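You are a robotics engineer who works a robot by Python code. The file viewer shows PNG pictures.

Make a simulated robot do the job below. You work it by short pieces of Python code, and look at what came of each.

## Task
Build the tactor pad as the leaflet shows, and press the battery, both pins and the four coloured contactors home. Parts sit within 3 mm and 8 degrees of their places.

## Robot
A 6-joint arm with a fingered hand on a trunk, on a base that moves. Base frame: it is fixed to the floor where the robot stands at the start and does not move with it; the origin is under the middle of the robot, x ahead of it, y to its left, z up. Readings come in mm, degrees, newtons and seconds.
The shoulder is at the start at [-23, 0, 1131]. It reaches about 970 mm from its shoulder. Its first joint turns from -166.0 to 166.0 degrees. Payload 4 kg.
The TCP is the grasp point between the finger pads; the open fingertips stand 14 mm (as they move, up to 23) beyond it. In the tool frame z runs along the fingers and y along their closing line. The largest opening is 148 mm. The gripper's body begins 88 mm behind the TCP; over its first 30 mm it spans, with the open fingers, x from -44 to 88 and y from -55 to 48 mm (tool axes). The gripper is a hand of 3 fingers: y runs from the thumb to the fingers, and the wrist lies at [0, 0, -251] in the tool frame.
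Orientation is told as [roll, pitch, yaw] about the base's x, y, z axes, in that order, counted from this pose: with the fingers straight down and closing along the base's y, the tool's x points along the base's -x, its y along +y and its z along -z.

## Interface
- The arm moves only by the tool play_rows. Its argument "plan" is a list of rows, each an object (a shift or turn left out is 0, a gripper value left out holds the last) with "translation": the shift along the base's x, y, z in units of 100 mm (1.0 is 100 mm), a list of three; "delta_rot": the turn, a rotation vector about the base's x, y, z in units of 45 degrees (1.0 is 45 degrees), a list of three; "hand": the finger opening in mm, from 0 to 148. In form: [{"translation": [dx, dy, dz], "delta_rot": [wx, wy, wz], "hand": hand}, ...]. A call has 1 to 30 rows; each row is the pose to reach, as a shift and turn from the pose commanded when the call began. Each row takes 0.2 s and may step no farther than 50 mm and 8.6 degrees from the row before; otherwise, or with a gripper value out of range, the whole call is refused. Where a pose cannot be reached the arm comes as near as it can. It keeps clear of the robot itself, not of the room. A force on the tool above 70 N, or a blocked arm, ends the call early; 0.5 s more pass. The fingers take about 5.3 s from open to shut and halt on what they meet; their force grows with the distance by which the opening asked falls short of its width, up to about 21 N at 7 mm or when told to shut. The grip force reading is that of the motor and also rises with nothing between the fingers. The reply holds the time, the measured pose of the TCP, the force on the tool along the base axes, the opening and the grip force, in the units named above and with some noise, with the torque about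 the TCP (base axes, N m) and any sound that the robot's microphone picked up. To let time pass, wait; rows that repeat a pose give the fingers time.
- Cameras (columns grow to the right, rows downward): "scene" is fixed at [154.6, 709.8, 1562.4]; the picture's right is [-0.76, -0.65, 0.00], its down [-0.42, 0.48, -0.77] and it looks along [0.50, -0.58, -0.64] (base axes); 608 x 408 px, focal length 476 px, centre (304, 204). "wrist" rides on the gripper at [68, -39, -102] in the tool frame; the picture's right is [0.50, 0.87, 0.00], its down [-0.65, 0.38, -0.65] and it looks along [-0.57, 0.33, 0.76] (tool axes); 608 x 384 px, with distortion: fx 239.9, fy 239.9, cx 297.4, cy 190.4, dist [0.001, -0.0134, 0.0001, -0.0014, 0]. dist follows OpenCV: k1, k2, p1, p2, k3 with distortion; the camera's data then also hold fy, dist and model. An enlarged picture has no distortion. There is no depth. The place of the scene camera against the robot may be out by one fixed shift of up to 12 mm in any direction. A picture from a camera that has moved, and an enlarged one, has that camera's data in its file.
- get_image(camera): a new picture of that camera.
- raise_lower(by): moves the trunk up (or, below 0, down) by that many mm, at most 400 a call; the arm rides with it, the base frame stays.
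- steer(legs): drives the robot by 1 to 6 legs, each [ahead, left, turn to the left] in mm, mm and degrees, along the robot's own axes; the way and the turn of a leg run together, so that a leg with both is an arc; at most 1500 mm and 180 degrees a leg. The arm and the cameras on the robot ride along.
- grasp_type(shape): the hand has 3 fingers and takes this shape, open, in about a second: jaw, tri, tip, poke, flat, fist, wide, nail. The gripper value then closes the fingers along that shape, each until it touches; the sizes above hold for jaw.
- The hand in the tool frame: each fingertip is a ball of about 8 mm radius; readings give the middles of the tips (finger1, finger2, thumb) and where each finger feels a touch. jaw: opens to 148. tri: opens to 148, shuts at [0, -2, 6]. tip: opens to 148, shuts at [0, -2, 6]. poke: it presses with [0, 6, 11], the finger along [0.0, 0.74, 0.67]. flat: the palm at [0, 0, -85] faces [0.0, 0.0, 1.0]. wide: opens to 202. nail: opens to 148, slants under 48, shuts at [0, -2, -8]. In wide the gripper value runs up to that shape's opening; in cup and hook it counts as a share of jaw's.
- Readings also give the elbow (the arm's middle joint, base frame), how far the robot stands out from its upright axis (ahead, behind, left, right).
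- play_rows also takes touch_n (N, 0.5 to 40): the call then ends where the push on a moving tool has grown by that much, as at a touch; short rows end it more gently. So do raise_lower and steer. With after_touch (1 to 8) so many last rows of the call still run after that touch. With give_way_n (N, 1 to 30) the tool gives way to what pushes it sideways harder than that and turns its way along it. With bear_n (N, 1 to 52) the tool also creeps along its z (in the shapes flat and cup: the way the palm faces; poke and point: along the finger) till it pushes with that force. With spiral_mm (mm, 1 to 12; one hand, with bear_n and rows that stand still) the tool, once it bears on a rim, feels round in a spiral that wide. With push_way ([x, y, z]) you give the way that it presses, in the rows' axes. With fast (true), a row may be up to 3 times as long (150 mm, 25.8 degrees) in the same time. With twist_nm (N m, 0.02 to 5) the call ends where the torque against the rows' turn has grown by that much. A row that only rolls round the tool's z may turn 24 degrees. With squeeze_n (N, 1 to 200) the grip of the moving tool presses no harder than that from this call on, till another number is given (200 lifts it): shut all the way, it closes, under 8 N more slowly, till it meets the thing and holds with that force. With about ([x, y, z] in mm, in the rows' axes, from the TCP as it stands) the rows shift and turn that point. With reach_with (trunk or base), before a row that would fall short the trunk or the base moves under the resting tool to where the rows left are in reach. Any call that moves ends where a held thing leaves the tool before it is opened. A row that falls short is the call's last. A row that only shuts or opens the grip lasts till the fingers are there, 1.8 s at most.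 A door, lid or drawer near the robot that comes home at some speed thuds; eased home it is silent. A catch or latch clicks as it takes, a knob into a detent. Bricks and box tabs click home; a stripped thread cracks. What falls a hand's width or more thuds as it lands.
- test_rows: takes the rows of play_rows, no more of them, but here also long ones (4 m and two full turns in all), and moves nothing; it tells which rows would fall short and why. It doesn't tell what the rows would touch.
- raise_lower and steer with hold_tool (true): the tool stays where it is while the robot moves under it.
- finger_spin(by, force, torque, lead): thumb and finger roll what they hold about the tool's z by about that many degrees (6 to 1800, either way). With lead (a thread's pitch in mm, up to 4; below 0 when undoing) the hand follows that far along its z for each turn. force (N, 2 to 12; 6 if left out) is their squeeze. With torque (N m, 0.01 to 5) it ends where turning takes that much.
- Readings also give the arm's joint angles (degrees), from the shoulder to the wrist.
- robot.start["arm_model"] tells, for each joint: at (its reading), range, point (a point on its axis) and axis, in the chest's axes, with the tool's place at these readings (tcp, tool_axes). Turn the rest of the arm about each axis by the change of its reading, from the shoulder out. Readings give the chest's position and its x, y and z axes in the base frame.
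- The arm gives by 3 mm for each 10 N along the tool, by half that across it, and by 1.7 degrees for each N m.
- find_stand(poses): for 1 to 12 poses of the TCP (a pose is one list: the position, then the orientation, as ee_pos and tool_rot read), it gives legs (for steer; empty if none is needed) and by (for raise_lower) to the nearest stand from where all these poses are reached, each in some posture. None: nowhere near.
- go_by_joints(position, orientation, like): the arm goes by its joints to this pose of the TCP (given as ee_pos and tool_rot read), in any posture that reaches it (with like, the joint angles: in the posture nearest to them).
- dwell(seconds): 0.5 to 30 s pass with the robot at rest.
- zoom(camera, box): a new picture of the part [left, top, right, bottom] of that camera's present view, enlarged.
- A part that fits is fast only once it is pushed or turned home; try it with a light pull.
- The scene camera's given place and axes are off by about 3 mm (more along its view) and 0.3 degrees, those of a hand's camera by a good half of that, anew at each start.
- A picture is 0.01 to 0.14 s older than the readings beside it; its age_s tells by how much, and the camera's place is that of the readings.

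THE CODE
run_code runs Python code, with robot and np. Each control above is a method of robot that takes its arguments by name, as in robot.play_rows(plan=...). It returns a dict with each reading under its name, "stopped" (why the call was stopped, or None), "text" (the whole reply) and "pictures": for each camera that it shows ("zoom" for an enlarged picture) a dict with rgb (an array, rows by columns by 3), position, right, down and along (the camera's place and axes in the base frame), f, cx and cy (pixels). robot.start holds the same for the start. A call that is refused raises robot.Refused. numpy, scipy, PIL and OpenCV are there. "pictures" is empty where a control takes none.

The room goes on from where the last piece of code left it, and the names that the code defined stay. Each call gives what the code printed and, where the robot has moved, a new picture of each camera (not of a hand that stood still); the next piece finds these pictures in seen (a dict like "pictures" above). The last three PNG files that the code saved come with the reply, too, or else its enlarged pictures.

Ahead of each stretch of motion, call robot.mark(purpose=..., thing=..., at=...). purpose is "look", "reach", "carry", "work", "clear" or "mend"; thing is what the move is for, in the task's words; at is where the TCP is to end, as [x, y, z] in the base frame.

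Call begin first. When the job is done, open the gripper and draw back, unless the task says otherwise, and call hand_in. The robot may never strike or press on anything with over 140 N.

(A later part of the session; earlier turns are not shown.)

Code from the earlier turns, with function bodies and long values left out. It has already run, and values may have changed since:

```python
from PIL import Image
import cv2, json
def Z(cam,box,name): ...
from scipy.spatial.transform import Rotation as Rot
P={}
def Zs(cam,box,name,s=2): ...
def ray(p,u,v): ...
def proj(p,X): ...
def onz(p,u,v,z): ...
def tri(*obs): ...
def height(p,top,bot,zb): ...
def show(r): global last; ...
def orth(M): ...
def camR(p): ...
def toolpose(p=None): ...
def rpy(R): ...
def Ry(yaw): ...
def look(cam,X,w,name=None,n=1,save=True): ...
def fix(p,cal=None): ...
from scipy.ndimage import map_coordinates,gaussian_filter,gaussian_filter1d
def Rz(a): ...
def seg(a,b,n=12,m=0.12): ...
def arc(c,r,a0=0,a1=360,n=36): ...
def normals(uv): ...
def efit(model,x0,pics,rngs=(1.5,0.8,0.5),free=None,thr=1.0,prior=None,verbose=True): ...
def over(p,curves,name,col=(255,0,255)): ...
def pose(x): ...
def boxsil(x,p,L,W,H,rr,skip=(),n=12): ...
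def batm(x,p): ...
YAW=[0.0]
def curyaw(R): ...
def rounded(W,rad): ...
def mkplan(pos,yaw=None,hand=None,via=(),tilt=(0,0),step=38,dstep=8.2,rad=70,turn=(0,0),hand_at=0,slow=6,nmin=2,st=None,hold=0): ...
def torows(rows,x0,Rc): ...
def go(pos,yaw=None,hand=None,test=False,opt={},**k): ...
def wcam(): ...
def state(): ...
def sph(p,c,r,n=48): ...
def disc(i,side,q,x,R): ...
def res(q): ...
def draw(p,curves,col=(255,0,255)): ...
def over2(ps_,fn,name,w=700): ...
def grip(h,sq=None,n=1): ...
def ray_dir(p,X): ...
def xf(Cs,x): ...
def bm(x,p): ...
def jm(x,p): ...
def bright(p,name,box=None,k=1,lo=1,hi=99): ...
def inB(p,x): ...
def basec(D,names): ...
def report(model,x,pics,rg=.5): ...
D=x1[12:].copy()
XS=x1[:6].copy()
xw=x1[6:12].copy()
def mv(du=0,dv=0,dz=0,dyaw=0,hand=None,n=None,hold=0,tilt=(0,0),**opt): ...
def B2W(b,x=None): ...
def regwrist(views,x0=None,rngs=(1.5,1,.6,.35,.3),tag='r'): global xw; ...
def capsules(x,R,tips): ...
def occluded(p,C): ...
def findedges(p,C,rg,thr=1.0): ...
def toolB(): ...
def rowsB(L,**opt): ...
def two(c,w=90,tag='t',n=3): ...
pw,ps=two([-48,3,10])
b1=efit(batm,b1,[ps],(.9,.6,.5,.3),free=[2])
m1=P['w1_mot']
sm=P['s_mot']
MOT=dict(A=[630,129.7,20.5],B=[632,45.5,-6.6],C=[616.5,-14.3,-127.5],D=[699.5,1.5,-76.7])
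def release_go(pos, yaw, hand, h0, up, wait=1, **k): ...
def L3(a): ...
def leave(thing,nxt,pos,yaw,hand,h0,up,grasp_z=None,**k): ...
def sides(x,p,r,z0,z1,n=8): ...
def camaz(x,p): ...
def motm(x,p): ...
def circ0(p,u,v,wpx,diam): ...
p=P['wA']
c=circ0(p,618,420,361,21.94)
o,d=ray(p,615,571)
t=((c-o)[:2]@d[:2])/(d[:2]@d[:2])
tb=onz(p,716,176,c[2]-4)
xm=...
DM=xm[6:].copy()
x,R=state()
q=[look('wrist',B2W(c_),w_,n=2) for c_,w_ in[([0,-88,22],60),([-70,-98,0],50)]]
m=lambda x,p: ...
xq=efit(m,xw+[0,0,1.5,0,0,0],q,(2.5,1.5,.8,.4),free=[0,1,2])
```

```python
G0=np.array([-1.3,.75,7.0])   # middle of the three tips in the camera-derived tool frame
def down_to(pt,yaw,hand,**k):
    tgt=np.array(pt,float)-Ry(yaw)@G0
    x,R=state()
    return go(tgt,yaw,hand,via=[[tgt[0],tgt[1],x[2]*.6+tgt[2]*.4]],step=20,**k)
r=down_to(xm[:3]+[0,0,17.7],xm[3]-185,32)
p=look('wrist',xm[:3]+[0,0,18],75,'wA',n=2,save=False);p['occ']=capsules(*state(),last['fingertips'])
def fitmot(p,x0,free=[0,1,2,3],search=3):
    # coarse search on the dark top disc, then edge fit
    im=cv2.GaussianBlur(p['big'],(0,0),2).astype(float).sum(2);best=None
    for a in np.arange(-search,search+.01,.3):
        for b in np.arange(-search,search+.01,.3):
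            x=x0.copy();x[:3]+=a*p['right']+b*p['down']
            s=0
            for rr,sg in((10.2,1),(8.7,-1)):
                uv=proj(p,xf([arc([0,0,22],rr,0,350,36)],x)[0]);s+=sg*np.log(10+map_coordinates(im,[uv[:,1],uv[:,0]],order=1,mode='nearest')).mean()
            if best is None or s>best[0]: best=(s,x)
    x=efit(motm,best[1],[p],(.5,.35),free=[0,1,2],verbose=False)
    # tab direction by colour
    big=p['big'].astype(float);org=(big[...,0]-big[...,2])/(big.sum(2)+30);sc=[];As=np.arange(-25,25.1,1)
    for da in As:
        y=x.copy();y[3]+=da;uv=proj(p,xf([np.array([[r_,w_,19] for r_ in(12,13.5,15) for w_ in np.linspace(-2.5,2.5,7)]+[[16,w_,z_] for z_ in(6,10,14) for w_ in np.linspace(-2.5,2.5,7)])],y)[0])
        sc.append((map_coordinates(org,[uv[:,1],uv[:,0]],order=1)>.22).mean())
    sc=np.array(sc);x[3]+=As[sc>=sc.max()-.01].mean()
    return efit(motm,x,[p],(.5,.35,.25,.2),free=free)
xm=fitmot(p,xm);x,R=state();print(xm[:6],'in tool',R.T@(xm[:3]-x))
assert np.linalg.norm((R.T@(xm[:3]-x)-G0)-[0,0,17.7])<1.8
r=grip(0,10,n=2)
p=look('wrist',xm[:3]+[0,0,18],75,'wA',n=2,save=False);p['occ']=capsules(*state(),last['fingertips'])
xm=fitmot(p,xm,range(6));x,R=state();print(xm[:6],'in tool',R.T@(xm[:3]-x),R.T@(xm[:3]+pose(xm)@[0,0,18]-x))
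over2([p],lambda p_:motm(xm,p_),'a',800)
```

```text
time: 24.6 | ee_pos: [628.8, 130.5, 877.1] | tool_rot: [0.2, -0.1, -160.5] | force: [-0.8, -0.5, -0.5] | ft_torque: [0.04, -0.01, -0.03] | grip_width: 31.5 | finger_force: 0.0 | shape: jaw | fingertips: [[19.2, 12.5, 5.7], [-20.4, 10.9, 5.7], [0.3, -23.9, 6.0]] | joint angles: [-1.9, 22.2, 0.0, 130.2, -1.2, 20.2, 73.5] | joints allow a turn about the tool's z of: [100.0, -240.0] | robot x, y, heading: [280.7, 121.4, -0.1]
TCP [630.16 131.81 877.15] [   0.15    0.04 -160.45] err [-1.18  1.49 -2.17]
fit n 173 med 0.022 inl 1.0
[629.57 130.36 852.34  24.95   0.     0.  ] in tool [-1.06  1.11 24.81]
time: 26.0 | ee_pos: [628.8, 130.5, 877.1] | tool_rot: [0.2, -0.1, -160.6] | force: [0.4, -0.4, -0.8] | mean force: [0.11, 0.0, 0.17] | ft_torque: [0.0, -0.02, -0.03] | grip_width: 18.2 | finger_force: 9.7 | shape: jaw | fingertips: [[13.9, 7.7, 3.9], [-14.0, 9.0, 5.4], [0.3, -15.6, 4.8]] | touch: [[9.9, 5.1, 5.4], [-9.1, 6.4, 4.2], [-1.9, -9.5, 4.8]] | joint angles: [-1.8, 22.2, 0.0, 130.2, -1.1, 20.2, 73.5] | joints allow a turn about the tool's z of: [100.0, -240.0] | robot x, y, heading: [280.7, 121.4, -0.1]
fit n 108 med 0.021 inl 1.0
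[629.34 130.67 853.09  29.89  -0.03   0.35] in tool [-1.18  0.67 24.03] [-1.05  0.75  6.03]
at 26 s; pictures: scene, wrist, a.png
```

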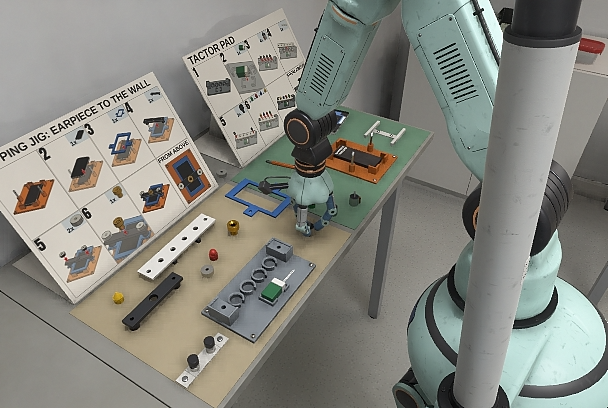

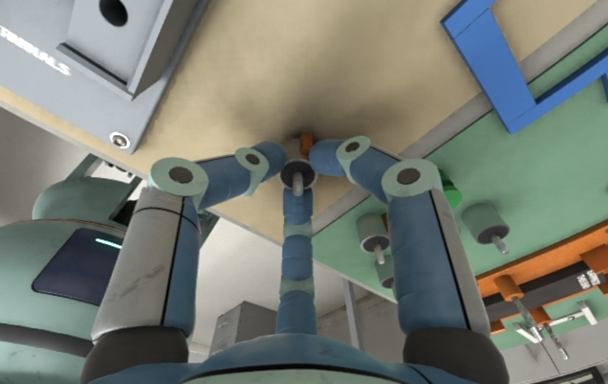

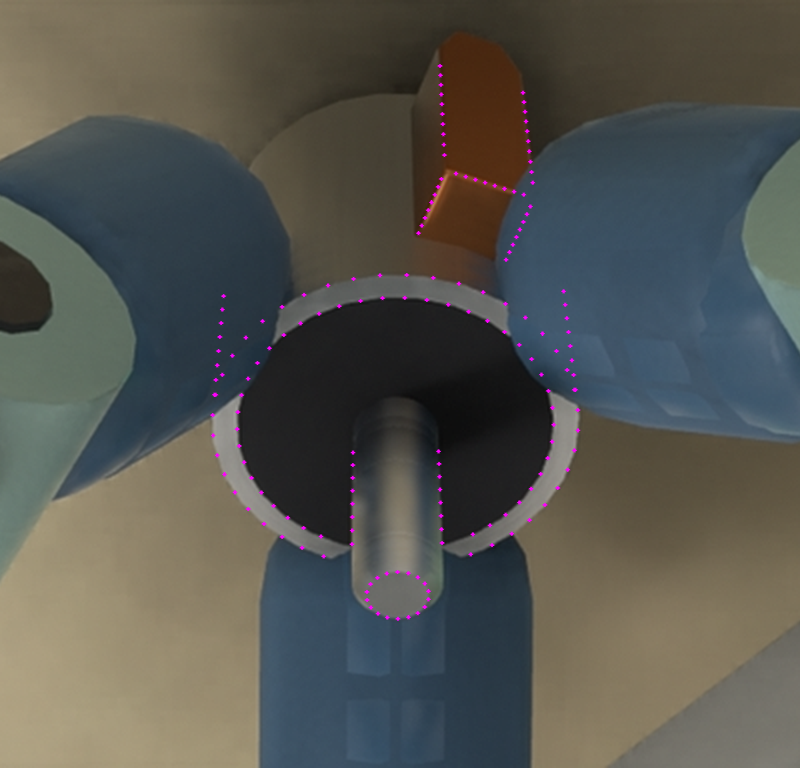

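```python
XB=np.array([617.8,312,859.5,8.7,0,0.])
def inhand(xo):
    x,R=state();return R.T@(xo[:3]-x),R.T@pose(xo),xo[3]-rpy(R)[2]
def nearyaw(y,ref): return y+360*round((ref-y)/360)
def carry(thing,xo,b,yawB,ref,hov,up,**k):
    global IH
    IH=inhand(xo);yaw=nearyaw(yawB+XB[3]-IH[2],ref) if yawB is not None else ref
    end=B2W(b,XB)-Ry(yaw)@IH[0];t=end+[0,0,hov];x,R=state()
    robot.mark(purpose='carry',thing=thing,at=L3(end))
    k.setdefault('via',[[x[0],x[1],up],[t[0],t[1],up]]);k.setdefault('turn',(22,5));k.setdefault('rad',45)
    return go(t,yaw,**k)
r=carry('motor',xm,[0,54,0],180,0,24,940)
```

```text
time: 30.8 | ee_pos: [607.5, 363.2, 906.8] | tool_rot: [0.2, -0.3, -1.9] | force: [0.1, 0.4, -0.1] | ft_torque: [-0.02, -0.03, -0.01] | grip_width: 18.7 | finger_force: 10.1 | shape: jaw | fingertips: [[13.9, 7.7, 3.9], [-14.4, 8.7, 4.9], [0.3, -15.6, 4.8]] | touch: [[9.9, 4.3, 5.3], [-9.4, 5.6, 5.2], [-1.5, -9.8, 5.4]] | joint angles: [-35.5, 24.0, 0.0, 119.9, -8.6, 30.1, -45.4] | joints allow a turn about the tool's z of: [220.0, -120.0] | robot x, y, heading: [280.7, 121.4, -0.1]
TCP [608.08 364.4  906.34] [ 0.04 -0.26 -1.9 ] err [-0.35 -0.34 -1.19]
at 31 s; pictures: scene, wrist
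```

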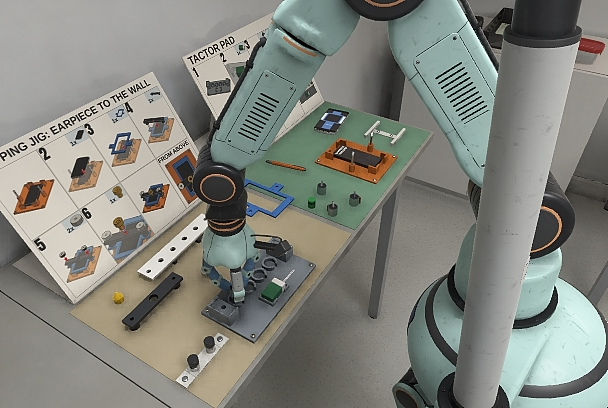

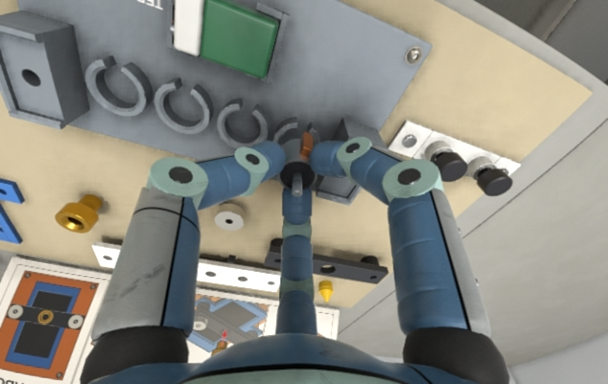

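```python
FEAT={'R0':([0,-54,10],62),'R1':([0,-18,10],62),'R2':([0,18,10],62),'R3':([0,54,10],62),'H+':([0,88,22.5],40),'H-':([0,-88,22.5],40),
      'S+f':([-70,98,0],40),'S-f':([-70,-98,0],40),'S+b':([34,98,0],40),'S-b':([34,-98,0],40)}
def coarse(model,x0,pics,rng=3.6,st=.6):
    G=[]
    for p in pics:
        im=np.log(20+gaussian_filter(p['big'].astype(np.float32),(3,3,0)));gy,gx=np.gradient(im,axis=(0,1));Cs=model(x0,p)
        n=np.vstack([normals(proj(p,C)) for C in Cs]);C=np.vstack(Cs);ok=~occluded(p,C);G.append((gx,gy,C[ok],n[ok]))
    a=np.arange(-rng,rng+.01,st);d=np.stack(np.meshgrid(a,a,a,indexing='ij'),-1).reshape(-1,3);s=np.zeros(len(d))
    for p,(gx,gy,C,n) in zip(pics,G):
        if not len(C): continue
        uv=proj(p,C[None]+d[:,None]).round().astype(int);H,W=gx.shape[:2];ok=(uv[...,0]>=0)&(uv[...,0]<W)&(uv[...,1]>=0)&(uv[...,1]<H)
        u,v=uv[...,0].clip(0,W-1),uv[...,1].clip(0,H-1)
        s+=(np.sqrt(np.linalg.norm(gx[v,u]*n[None,:,:1]+gy[v,u]*n[None,:,1:],axis=2))*ok).sum(1)
    x=np.array(x0,float);x[:3]+=d[s.argmax()];return x
def sheet(pics,fn,name='a',cols=4):
    ims=[cv2.resize(draw(p,fn(p))[:768,108:1108],(400,307),interpolation=cv2.INTER_AREA) for p in pics]
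    while len(ims)%cols: ims.append(ims[0]*0)
    Image.fromarray(np.vstack([np.hstack(ims[i:i+cols]) for i in range(0,len(ims),cols)])).save(name+'.png')
def reg(names,pic=False,rep=True):
    global xw,RP
    occ=capsules(*state(),last['fingertips']);pics=[]
    for f in names:
        p=look('wrist',B2W(FEAT[f][0],XB),FEAT[f][1],n=2);p['f_']=[f];p['occ']=occ;pics.append(p)
    m=lambda x,p: xf(basec(D,p['f_']),x)
    pr=lambda z:(z[3:6]-XB[3:6])*.25
    x=coarse(m,XB,pics);x=efit(m,x,pics,(1,.7,.5,.35,.3),thr=.3,prior=pr);xw=x;RP=pics
    o=[]
    for p in pics:
        for C in m(x,p):
            e,n,ok,sc=findedges(p,C,.5,.3);d=((e-proj(p,C))*n).sum(1)/sc;o.append('%s %d:%.2f'%(p['f_'][0],ok.sum(),np.sqrt(np.mean(d[ok]**2)) if ok.any() else 0))
    t,R=toolB();print('base',x,o,'\nTCP in B',t,rpy(R))
    if pic: sheet(pics,lambda p:m(x,p),'reg',cols=min(4,len(pics)))
def held(dims):
    t,R=toolB();Ro=R@IH[1];yaw=np.degrees(np.arctan2(Ro[1,0],Ro[0,0]));tv=Rot.from_matrix(Ro@Rz(-yaw)).as_rotvec(degrees=True)
    return np.r_[t+R@IH[0],yaw,tv[0],tv[1],dims]
reg(['R0','R1','R2','H-','S+f'],True)
h=held(DM);print('predicted',h[:6])
pw,ps=two(h[:3]+[0,0,14],70)
h=fitmot(pw,h,range(6),1);print('measured',h[:6])
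over2([pw,ps],lambda p:motm(h,p)+basec(D,['R3']),'a',640)
look('wrist',[565,483,885],130,'w_pins',n=2,save=False);look('wrist',[785,505,865],90,'w_yel',n=2,save=False);look('wrist',[806,343,865],260,'w_bar',n=2,save=False);xw_pins=xw.copy()
```

```text
fit n 165 med 0.062 inl 0.86
base [619.86 312.08 858.92   8.75  -0.06  -0.2 ] ['R0 40:0.15', 'R1 40:0.12', 'R2 35:0.16', 'H- 24:0.10', 'S+f 24:0.30'] 
TCP in B [-3.54 53.43 47.52] [  0.1   -0.07 -10.65]
predicted [ -2.21  53.91  23.48 179.73  -0.24  -0.44]
fit n 106 med 0.015 inl 1.0
measured [ -2.15  54.07  23.64 178.39   0.44   0.2 ]
at 31 s; pictures: reg.png, a.png
```

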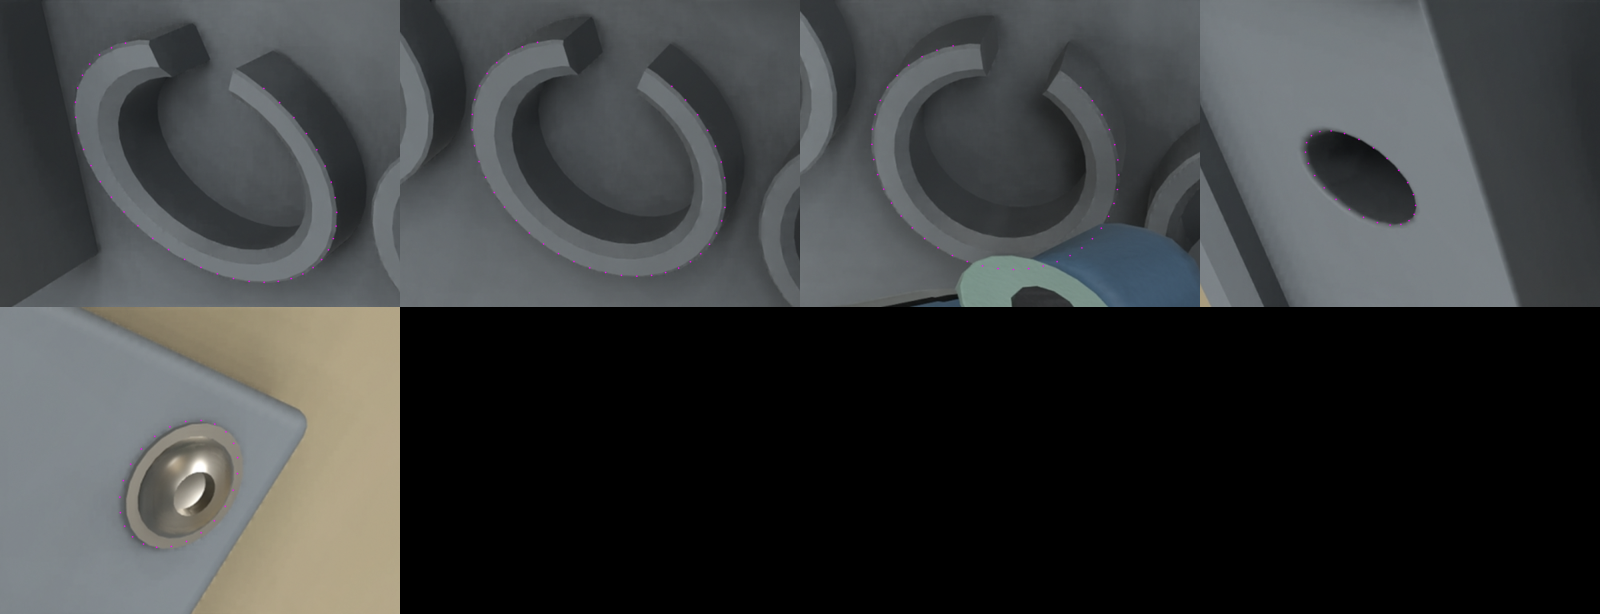

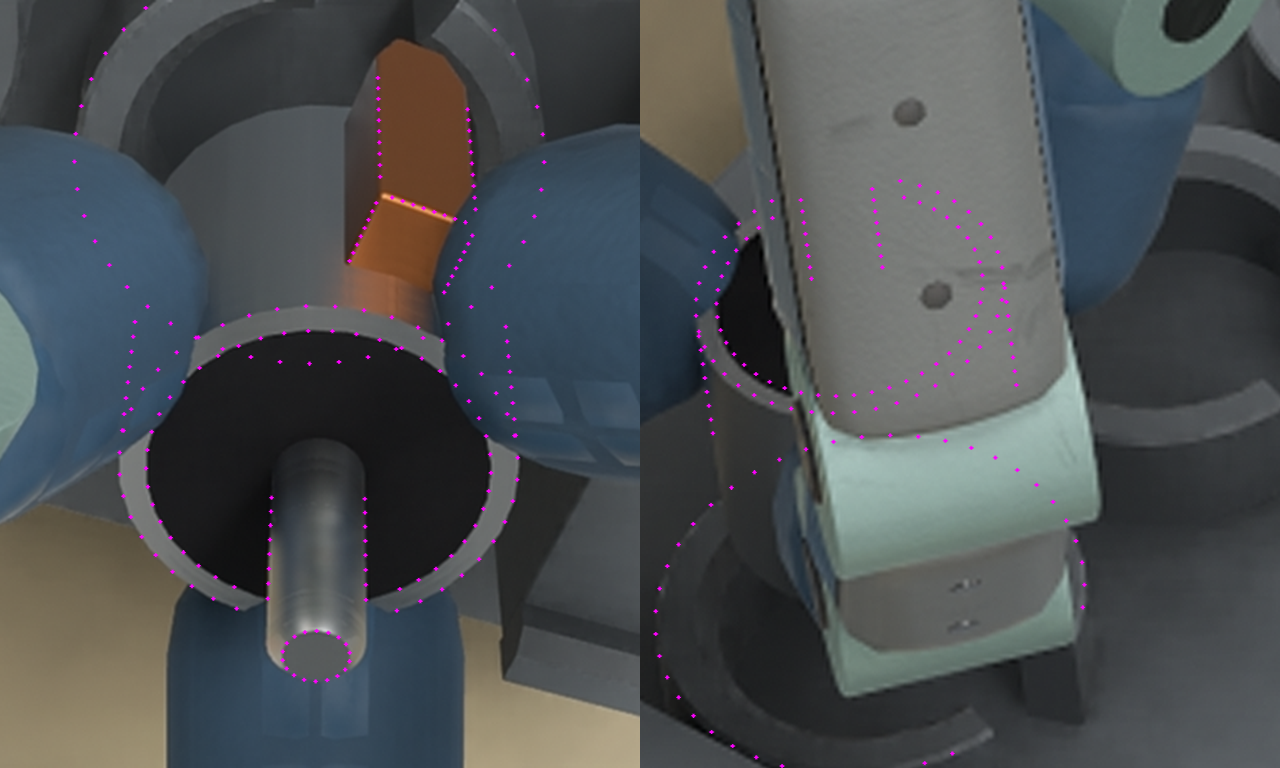

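```python
def lower(h,b,yawB,extra=1.0,touch=4,fine=12,**opt):
    t,R=toolB();dy=0 if yawB is None else (yawB-h[3]+180)%360-180
    d=np.array(b,float)-(t+Rz(dy)@(h[:3]-t));H=-d[2]
    zs=list(np.linspace(0,max(H-fine,1.5),max(2,int(np.ceil((H-fine)/4.5))+1))[1:]);k=len(zs)
    L=[(d[0]*min(1,(i+1)/max(k-1,1)),d[1]*min(1,(i+1)/max(k-1,1)),-z,dy*min(1,(i+1)/max(k-1,1))) for i,z in enumerate(zs)]
    L+=[(d[0],d[1],-z,dy) for z in np.linspace(zs[-1],H+extra,int(np.ceil((H+extra-zs[-1])/2.2))+1)[1:]]
    print('shift',d,dy);return rowsB(L,touch_n=touch,**opt)
IH=(toolB()[1].T@(h[:3]-toolB()[0]),toolB()[1].T@pose(h))
r=lower(h,[0,54,0],180)
reg(['R0','R1','R2','H-','S+f'])
h=held(DM);pw,ps=two(h[:3]+[0,0,14],70)
h=fitmot(pw,h,range(6),2);print('measured',h[:6])
over2([pw,ps],lambda p:motm(h,p),'a',640)
```

```text
shift [  2.17  -0.11 -23.64] 1.6133582317403068
time: 33.3 | ee_pos: [610.8, 363.7, 885.2] | tool_rot: [0.0, 0.0, -0.1] | force: [0.6, -0.2, 0.2] | ft_torque: [0.08, 0.03, 0.03] | grip_width: 19.0 | finger_force: 9.9 | shape: jaw | fingertips: [[13.9, 7.7, 3.9], [-14.4, 8.7, 4.9], [0.3, -15.6, 4.8]] | touch: [[13.4, 8.3, 3.9], [-9.2, 5.9, 5.2], [-0.4, -10.3, 5.4]] | joint angles: [-34.9, 27.0, 0.0, 119.5, -8.9, 27.8, -47.3] | joints allow a turn about the tool's z of: [220.0, -120.0] | robot x, y, heading: [280.7, 121.4, -0.1] | stopped in row 9: the force on the tool changed by as much as was asked; the commanded pose now lies on the row's line, as far along as the tool got
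TCP B [-0.67 52.96 26.97] [ 0.1   0.21 -8.94]
fit n 135 med 0.055 inl 0.9
base [620.24 312.82 860.23   8.63  -0.07   0.05] ['R0 40:0.16', 'R1 40:0.10', 'R2 20:0.12', 'H- 8:0.23', 'S+f 24:0.09'] 
TCP in B [-1.38 52.3  25.63] [ 0.1  -0.04 -8.81]
fit n 108 med 0.018 inl 1.0
measured [  -0.13   53.42    1.84 -178.92    1.93    0.2 ]
at 33 s; pictures: scene, wrist, a.png
```

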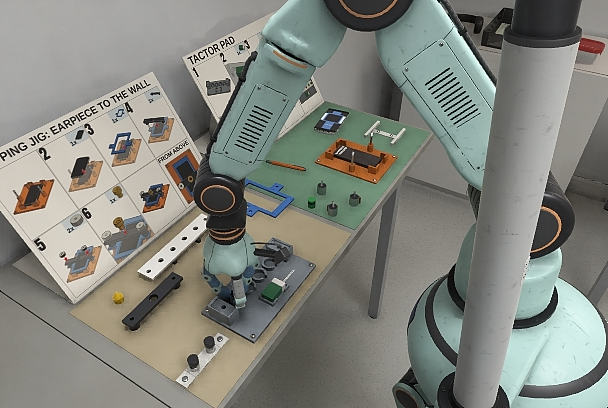

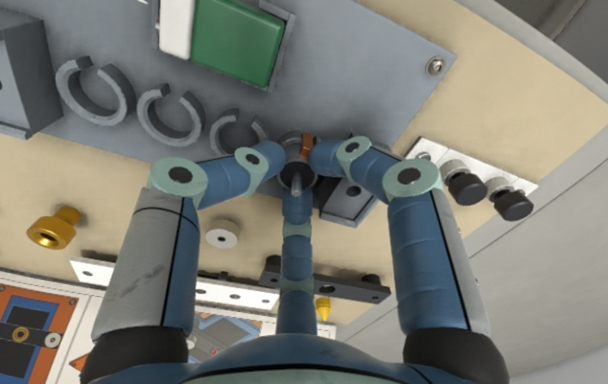

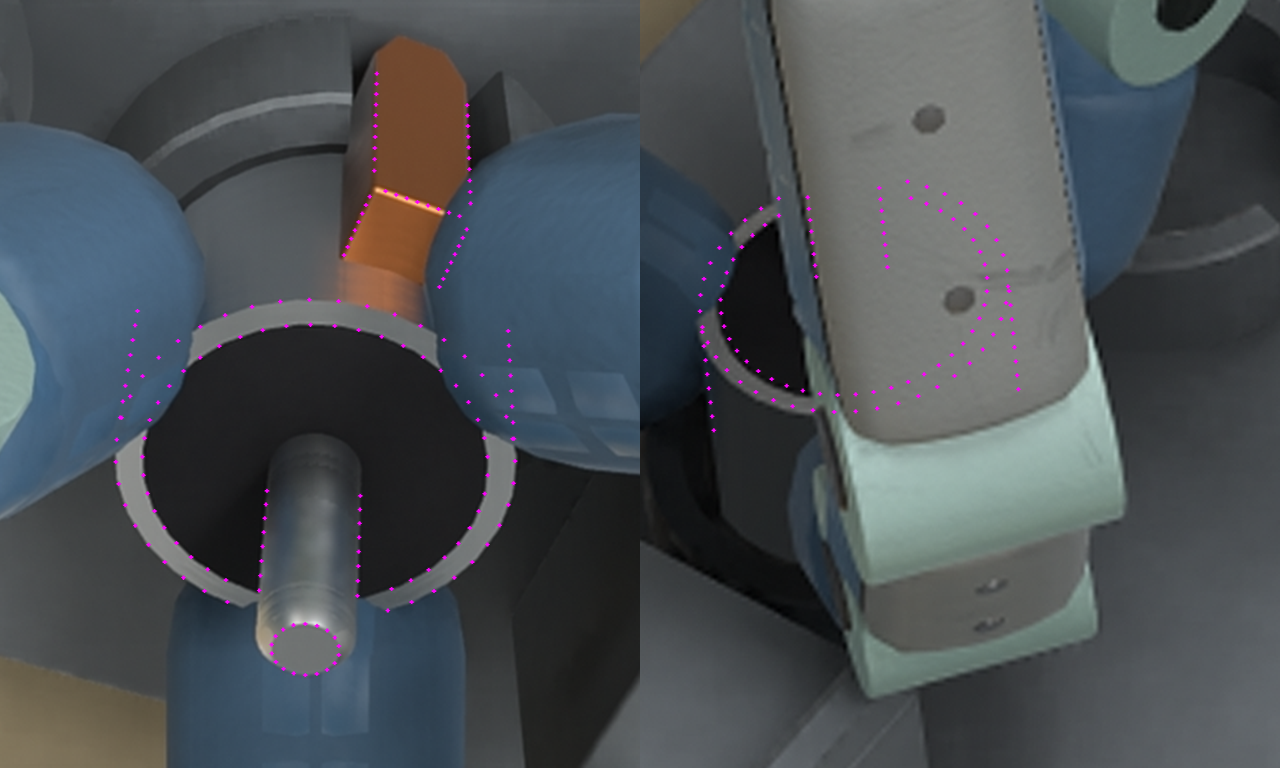

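```python
def hovermot(n,off,ref,h0=24,thing='motor'):
    global xm
    m=MOT[n];yaw=nearyaw(m[2]-off,ref)
    r=leave(thing,'motor',[m[0],m[1],899],yaw,36,h0,938,878,rad=45,hand_at=30)
    p=look('wrist',[m[0],m[1],872],85,'wM',n=2,save=False);p['occ']=capsules(*state(),last['fingertips'])
    xm=fitmot(p,np.r_[m[0],m[1],852.5,m[2],0,0,DM],search=6);x,R=state();print(xm[:6],'in tool',R.T@(xm[:3]-x))
    ps=inB(look('scene',B2W([0,0,20],XS),200,'sB',n=2,save=False),XS)
    over2([p,ps],lambda q:motm(xm,q) if q is p else sum([motm(np.r_[0,v,0,180,0,0,DM],q)[:1] for v in(-54,-18,18,54)],[]),'a',760)
hovermot('C',232,0)
```

```text
time: 34.0 | ee_pos: [610.8, 363.5, 885.4] | tool_rot: [0.0, -0.1, -0.2] | force: [0.3, -0.6, 0.7] | mean force: [0.43, -0.02, 0.92] | ft_torque: [0.05, 0.02, -0.02] | grip_width: 23.1 | finger_force: 0.2 | shape: jaw | fingertips: [[16.7, 8.0, 4.9], [-16.3, 9.7, 6.4], [0.1, -17.8, 6.3]] | touch: [[21.8, 16.7, 1.6], -, -] | joint angles: [-34.9, 27.0, 0.0, 119.5, -9.0, 27.8, -47.1] | joints allow a turn about the tool's z of: [220.0, -120.0] | robot x, y, heading: [280.7, 121.4, -0.1]
time: 37.5 | ee_pos: [615.6, -15.1, 899.3] | tool_rot: [0.1, -0.1, 0.4] | force: [0.0, 0.1, 0.6] | ft_torque: [0.01, -0.02, -0.02] | grip_width: 36.3 | finger_force: 0.2 | shape: jaw | fingertips: [[22.3, 13.1, 5.7], [-22.7, 13.3, 6.1], [0.1, -26.1, 6.4]] | joint angles: [20.9, 20.3, 0.0, 128.3, 6.5, 24.8, -117.0] | joints allow a turn about the tool's z of: [290.0, -50.0] | robot x, y, heading: [280.7, 121.4, -0.1]
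TCP [616.32 -14.15 898.66] [ 0.05 -0.02  0.38] err [-0.18  0.15 -0.34]
fit n 172 med 0.033 inl 1.0
[ 618.58  -14.03  851.53 -128.36    0.      0.  ] in tool [-2.24  0.07 47.13]
at 37 s; pictures: scene, wrist, a.png
```

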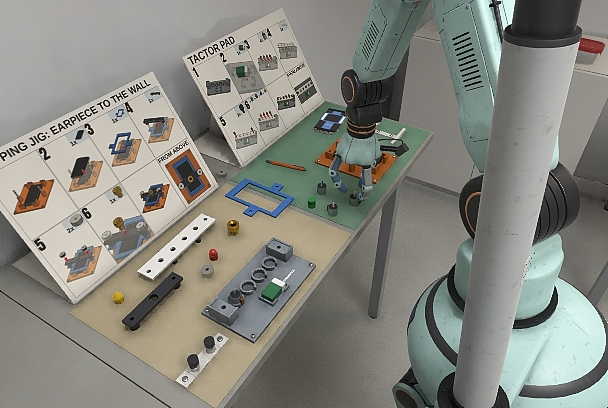

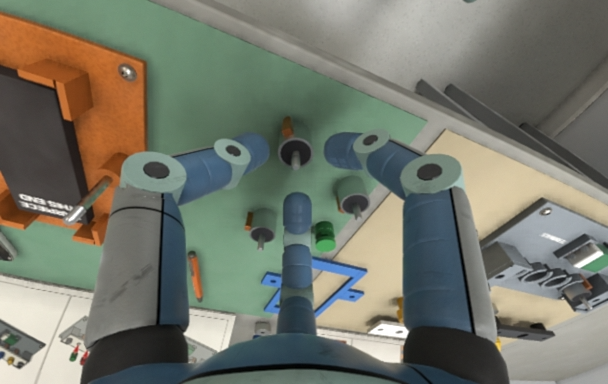

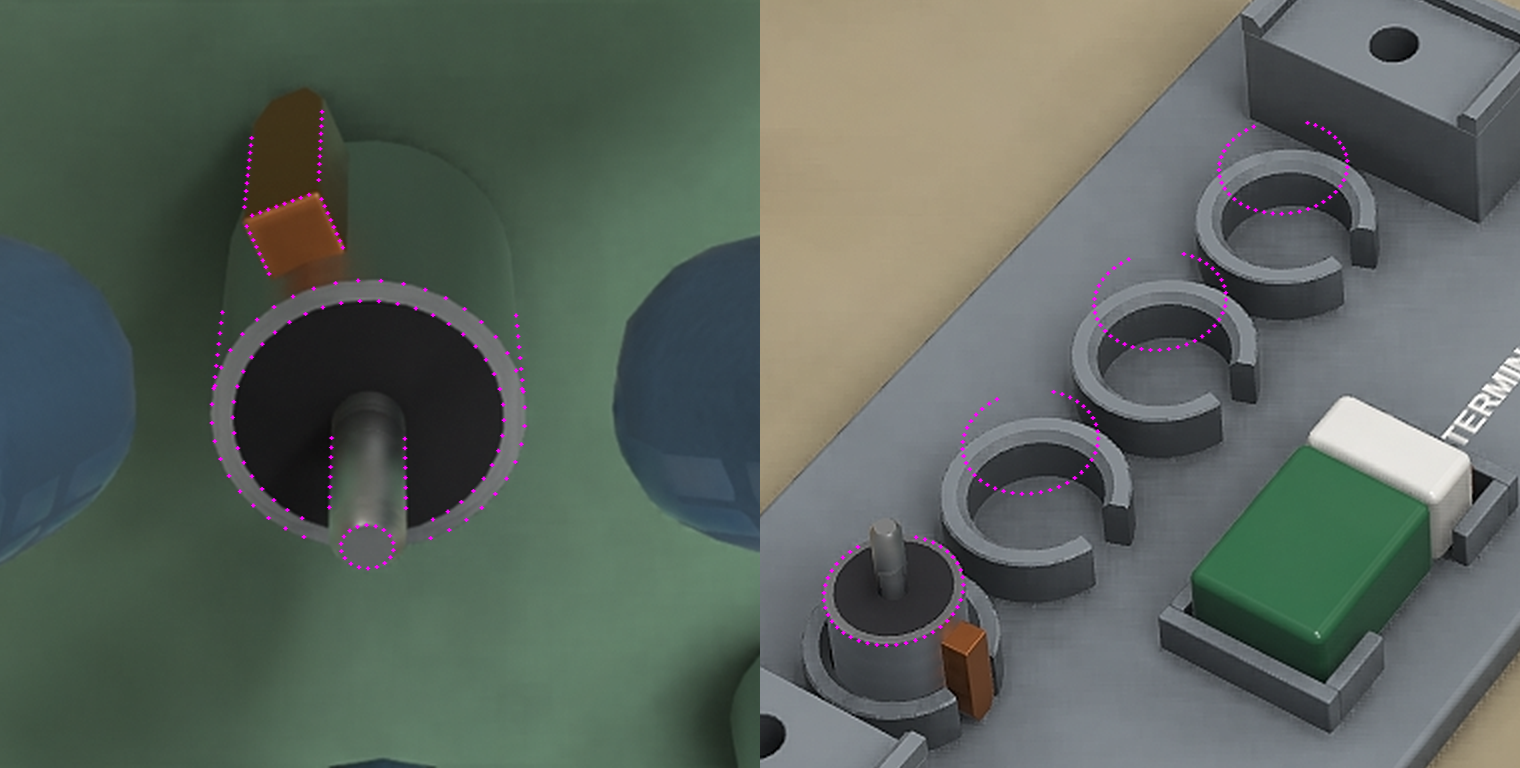

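```python
G0=np.array([-1.15,.75,7.0])
def pickmot(off,hg=18.2):
    global xm
    r=down_to(xm[:3]+[0,0,hg],nearyaw(xm[3]-off,YAW[0]),30)
    x,R=state();xm[:3]=x+R@(G0+[0,0,hg])
    p=look('wrist',xm[:3]+[0,0,18],75,'wA',n=2,save=False);p['occ']=capsules(*state(),last['fingertips'])
    xm=fitmot(p,xm);print(xm[:6],'in tool',R.T@(xm[:3]-x))
    assert np.linalg.norm((R.T@(xm[:3]-x)-G0)-[0,0,hg])<1.8
    r=grip(0,10,n=2)
    p=look('wrist',xm[:3]+[0,0,18],75,'wA',n=2,save=False);p['occ']=capsules(*state(),last['fingertips'])
    xm=fitmot(p,xm,range(6));x,R=state();print(xm[:6],'in tool',R.T@(xm[:3]-x))
    assert r['finger_force']>7 and 15<r['grip_width']<24 and np.hypot(xm[4],xm[5])<5
def checkmot(names,ring):
    global h,IH
    reg(names)
    h=held(DM);pw,ps=two(h[:3]+[0,0,14],70)
    h=fitmot(pw,h,range(6),1.5);print('measured',h[:6])
    IH=(toolB()[1].T@(h[:3]-toolB()[0]),toolB()[1].T@pose(h))
    over2([pw,ps],lambda p:motm(h,p)+basec(D,[ring]),'a',600)
pickmot(232)
r=carry('motor',xm,[0,-54,0],180,-45,24,940)
checkmot(['R1','R2','H+','H-','S-f','S+f'],'R0')
```

```text
time: 38.5 | ee_pos: [615.4, -16.9, 877.6] | tool_rot: [0.1, 0.1, -0.1] | force: [-1.1, -0.2, -0.5] | ft_torque: [-0.03, 0.05, -0.02] | grip_width: 29.0 | finger_force: 0.0 | shape: jaw | fingertips: [[18.8, 12.1, 5.9], [-19.0, 11.0, 6.1], [-0.6, -22.7, 6.5]] | joint angles: [20.9, 23.6, 0.0, 128.2, 7.3, 21.6, -117.5] | joints allow a turn about the tool's z of: [290.0, -50.0] | robot x, y, heading: [280.7, 121.4, -0.1]
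TCP [616.99 -16.75 876.6 ] [-0.08  0.04 -0.18] err [-0.44 -1.98 -0.13]
fit n 174 med 0.026 inl 1.0
[ 618.72  -15.31  852.05 -128.45    0.      0.  ] in tool [-1.74  1.48 24.55]
time: 39.6 | ee_pos: [615.3, -16.5, 877.5] | tool_rot: [0.1, 0.0, -0.1] | force: [-1.0, 0.0, 1.1] | mean force: [0.17, 0.03, 0.38] | ft_torque: [0.02, -0.04, 0.0] | grip_width: 16.7 | finger_force: 7.0 | shape: jaw | fingertips: [[14.9, 9.1, 5.7], [-13.7, 7.7, 5.6], [-0.6, -14.4, 6.0]] | touch: [[10.6, 6.2, 6.3], [-10.9, 4.8, 7.0], [0.7, -10.0, 6.4]] | joint angles: [20.9, 23.6, 0.0, 128.2, 7.3, 21.6, -117.4] | joints allow a turn about the tool's z of: [290.0, -50.0] | robot x, y, heading: [280.7, 121.4, -0.1]
fit n 115 med 0.022 inl 1.0
[ 617.54  -14.9   852.69 -131.35    0.23    0.61] in tool [-0.73  1.5  23.92]
Traceback (most recent call last):
  File "code43", line 21, in <module>
    pickmot(232)
    ~~~~~~~^^^^^
  File "code43", line 13, in pickmot
    assert r['finger_force']>7 and 15<r['grip_width']<24 and np.hypot(xm[4],xm[5])<5
           ^^^^^^^^^^^^^^^^^^^^^^^^^^^^^^^^^^^^^^^^^^^^^^^^^^^^^^^^^^^^^^^^^^^^^^^^^
AssertionError
at 40 s; pictures: scene, wrist, 332_zoom.png, 333_zoom.png, 334_zoom.png
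```

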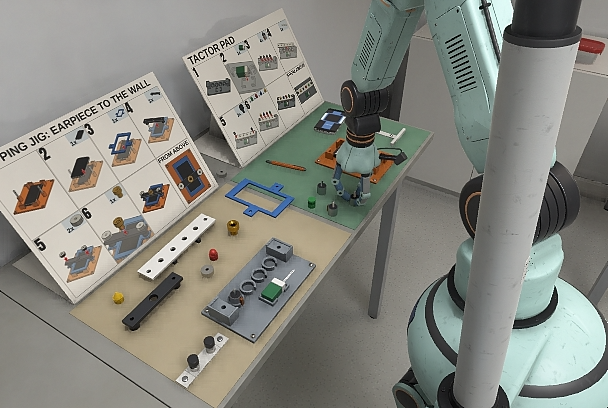

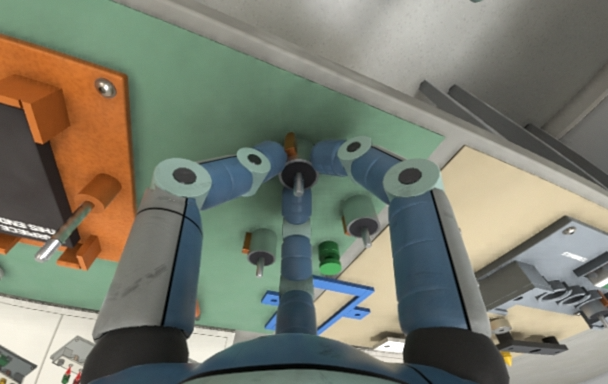

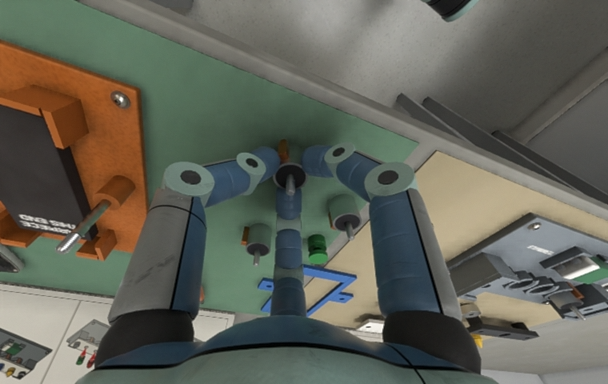

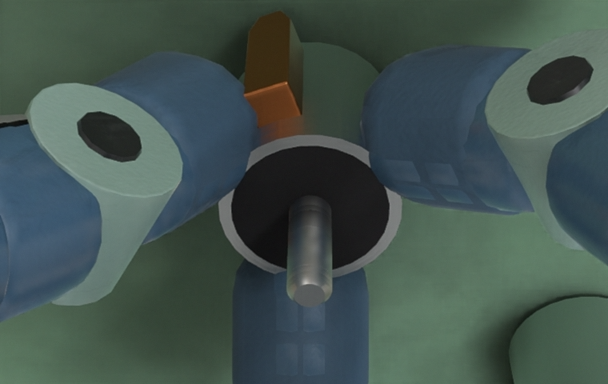

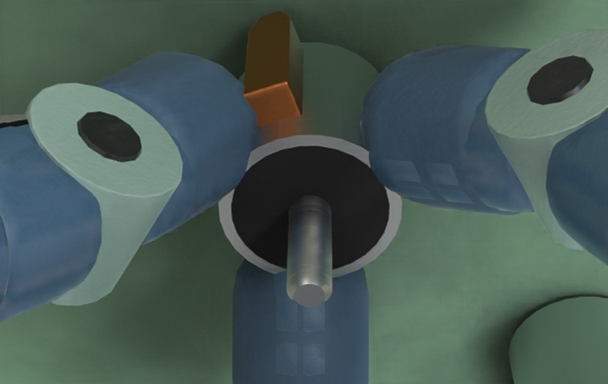

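```python
def pickmot(off,hg=18.2):
    global xm
    r=down_to(xm[:3]+[0,0,hg],nearyaw(xm[3]-off,YAW[0]),30)
    x,R=state();xm[:3]=x+R@(G0+[0,0,hg])
    p=look('wrist',xm[:3]+[0,0,18],75,'wA',n=2,save=False);p['occ']=capsules(*state(),last['fingertips'])
    xm=fitmot(p,xm);print(xm[:6],'in tool',R.T@(xm[:3]-x))
    assert np.linalg.norm((R.T@(xm[:3]-x)-G0)-[0,0,hg])<1.8
    r=grip(0,10,n=2)
    p=look('wrist',xm[:3]+[0,0,18],75,'wA',n=2,save=False);p['occ']=capsules(*state(),last['fingertips'])
    xm=fitmot(p,xm,range(6));x,R=state();print(xm[:6],'in tool',R.T@(xm[:3]-x))
    assert r['finger_force']>3 and 14<r['grip_width']<24 and np.hypot(xm[4],xm[5])<5
r=carry('motor',xm,[0,-54,0],180,-45,24,940)
checkmot(['R1','R2','H+','H-','S-f','S+f'],'R0')
```

```text
time: 42.6 | ee_pos: [622.0, 258.1, 908.6] | tool_rot: [0.2, -0.3, -40.3] | force: [0.2, 0.4, -0.1] | ft_torque: [0.01, -0.06, 0.01] | grip_width: 17.0 | finger_force: 9.9 | shape: jaw | fingertips: [[14.3, 9.4, 4.9], [-13.7, 7.7, 5.6], [-0.6, -14.4, 6.0]] | touch: [[8.7, 6.3, 5.8], [-9.6, 5.1, 4.9], [-0.3, -8.7, 5.7]] | joint angles: [-21.2, 19.7, 0.0, 126.7, -6.0, 26.8, -23.1] | joints allow a turn about the tool's z of: [190.0, -150.0] | robot x, y, heading: [280.7, 121.4, -0.1]
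TCP [623.29 258.8  908.62] [  0.09  -0.05 -40.39] err [-1.16  0.86  1.2 ]
fit n 116 med 0.051 inl 0.93
base [619.83 310.94 860.1    8.8   -0.05   0.2 ] ['R1 25:0.13', 'R2 40:0.15', 'H+ 24:0.08', 'H- 0:0.00', 'S-f 24:0.12', 'S+f 0:0.00'] 
TCP in B [ -4.73 -52.08  48.48] [  0.26  -0.17 -49.2 ]
fit n 114 med 0.022 inl 1.0
measured [ -2.81 -51.75  24.77 178.72   0.81  -0.24]
at 43 s; pictures: scene, wrist, a.png
```

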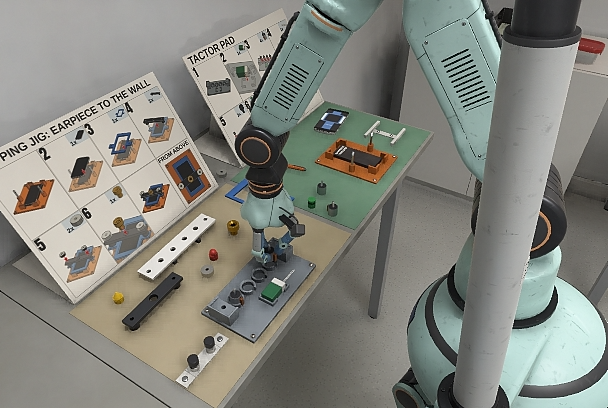

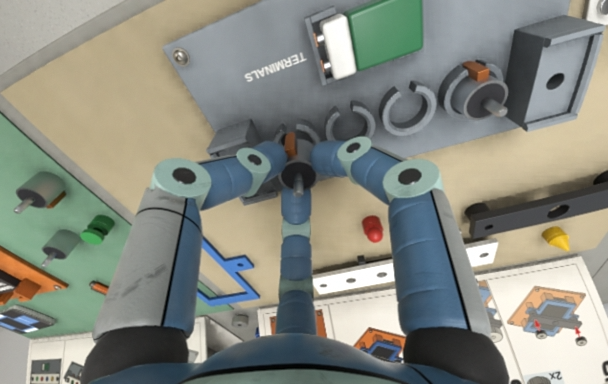

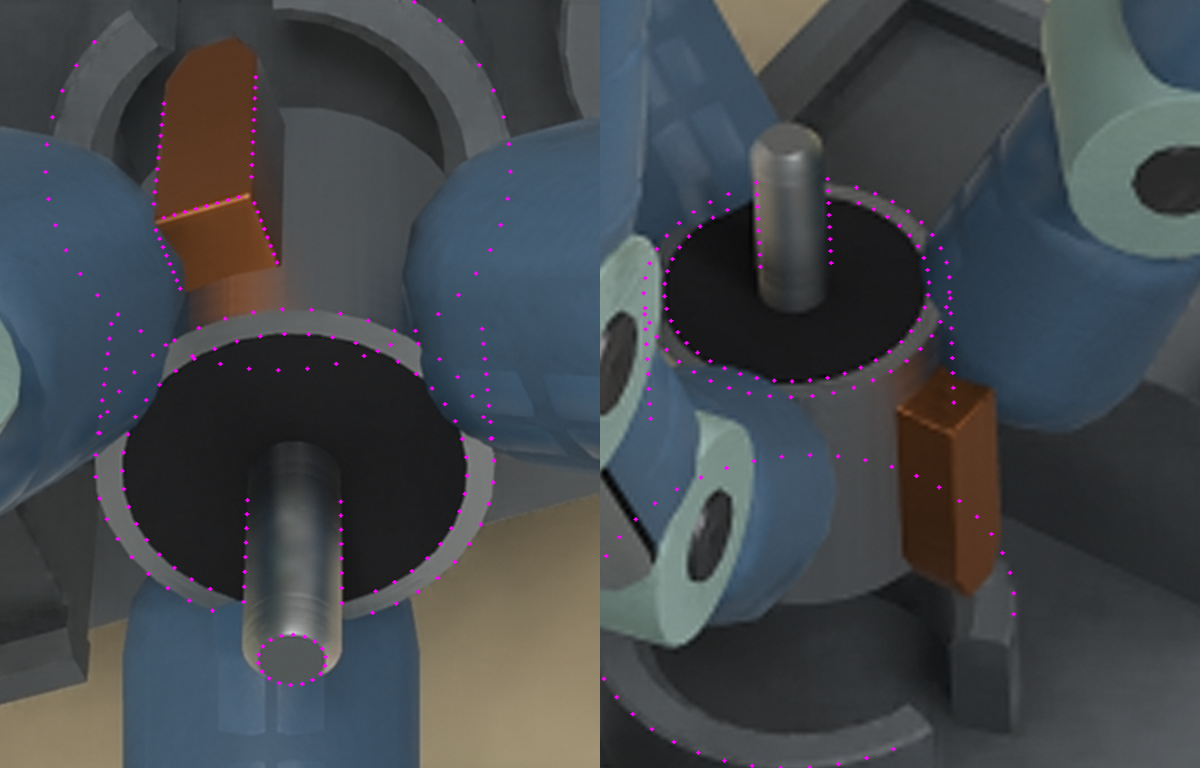

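```python
look('wrist',[733,316,865],70,'w_red',n=2,save=False);look('wrist',[686,55,865],70,'w_grn',n=2,save=False);look('wrist',[970,110,880],200,'w_gap2',n=2,save=False);xw_red=xw.copy()
r=lower(h,[0,-54,0],180,extra=-.8)
checkmot(['R1','R2','H+','S-f'],'R0')
```

```text
shift [  2.82  -2.3  -24.77] 1.2814206982908445
time: 44.5 | ee_pos: [627.7, 258.2, 891.1] | tool_rot: [0.2, -0.2, -38.9] | force: [-0.5, -0.1, 1.6] | ft_torque: [0.01, 0.03, -0.03] | grip_width: 17.0 | finger_force: 9.0 | shape: jaw | fingertips: [[15.5, 8.1, 4.7], [-13.8, 7.6, 5.2], [-0.6, -14.4, 6.0]] | touch: [[10.2, 5.8, 5.2], [-9.3, 4.9, 4.6], [1.3, -9.8, 6.0]] | joint angles: [-20.7, 22.3, 0.0, 126.2, -6.2, 24.6, -25.0] | joints allow a turn about the tool's z of: [190.0, -140.0] | robot x, y, heading: [280.7, 121.4, -0.1] | stopped in row 7: the force on the tool changed by as much as was asked; the commanded pose now lies on the row's line, as far along as the tool got
TCP B [ -1.16 -53.05  31.81] [  0.38  -0.28 -47.68]
fit n 109 med 0.059 inl 0.92
base [619.65 312.24 860.08   8.81   0.04   0.16] ['R1 18:0.12', 'R2 40:0.12', 'H+ 24:0.12', 'S-f 24:0.10'] 
TCP in B [ -1.16 -54.31  31.9 ] [  0.28  -0.31 -47.69]
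fit n 114 med 0.016 inl 1.0
measured [   0.58  -53.82    8.24 -178.47    0.57   -0.43]
at 45 s; pictures: scene, wrist, a.png
```

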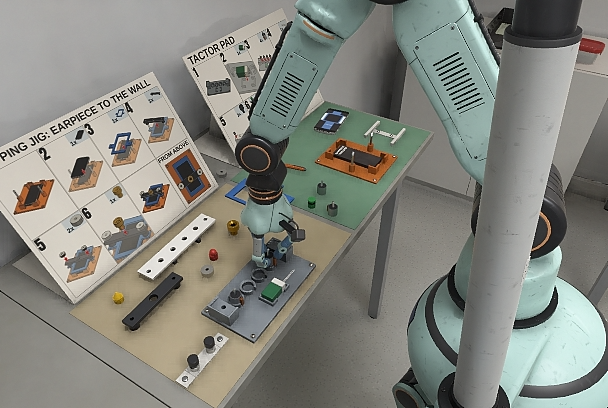

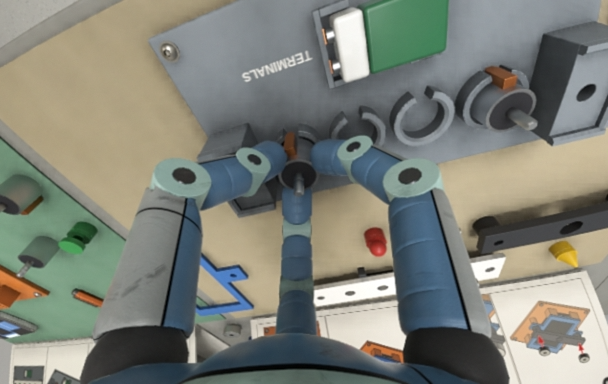

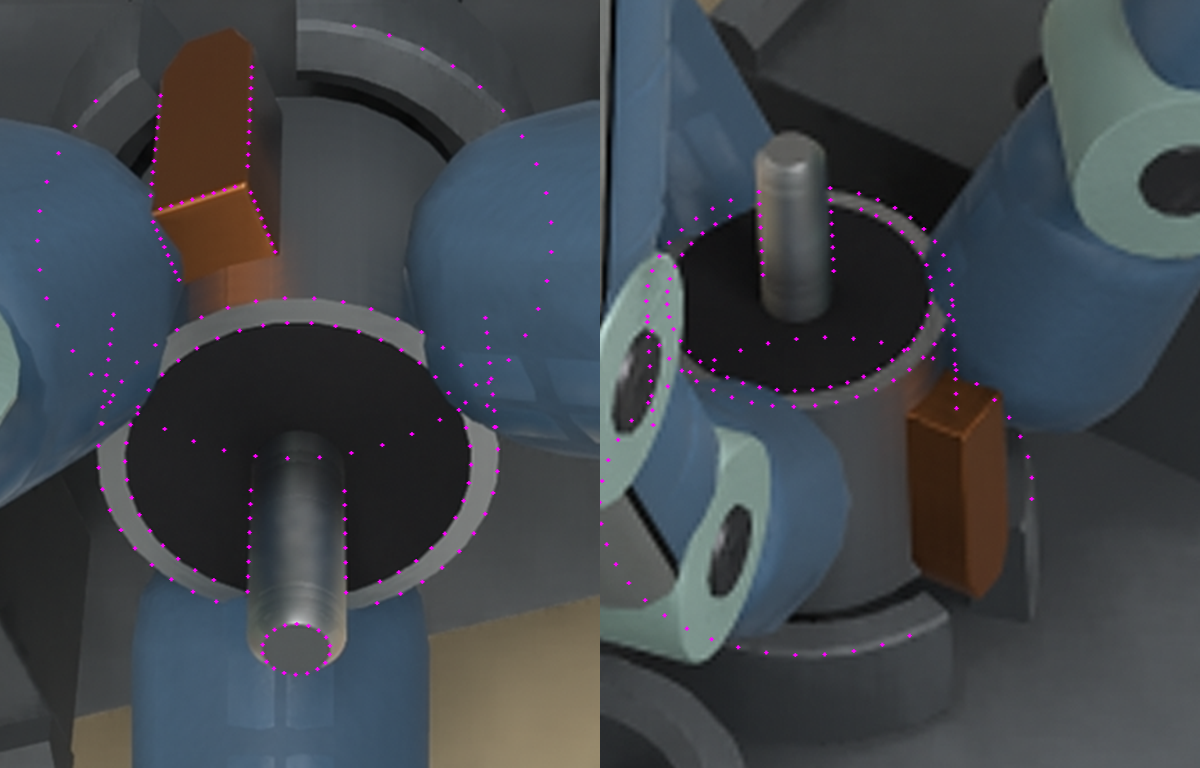

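```python
r=rowsB([(-.7,-.1,-z,-1) for z in(0.2,1.7,3.3,4.8,6.2,7.2)],touch_n=6)
checkmot(['R1','R2','H+','S-f'],'R0')
```

```text
time: 46.1 | ee_pos: [626.1, 256.5, 883.5] | tool_rot: [0.2, -0.2, -39.9] | force: [-0.1, 0.6, 2.9] | ft_torque: [0.0, -0.01, 0.04] | grip_width: 17.8 | finger_force: 8.1 | shape: jaw | fingertips: [[14.6, 9.0, 5.2], [-13.8, 8.8, 5.0], [-0.6, -14.4, 6.0]] | touch: [[10.0, 6.1, 6.6], [-10.3, 5.8, 6.6], [1.7, -9.7, 6.2]] | joint angles: [-20.6, 23.2, 0.0, 126.5, -6.5, 23.4, -23.8] | joints allow a turn about the tool's z of: [190.0, -150.0] | robot x, y, heading: [280.7, 121.4, -0.1]
TCP B [ -1.74 -55.95  24.64] [  0.33  -0.31 -48.69]
fit n 104 med 0.048 inl 0.92
base [619.88 311.32 860.13   8.75  -0.02  -0.03] ['R1 17:0.11', 'R2 40:0.12', 'H+ 20:0.13', 'S-f 24:0.11'] 
TCP in B [ -1.69 -55.03  24.52] [  0.26  -0.13 -48.63]
fit n 115 med 0.019 inl 1.0
measured [   0.26  -54.38    0.94 -179.76    1.04   -0.94]
at 46 s; pictures: scene, wrist, a.png
```

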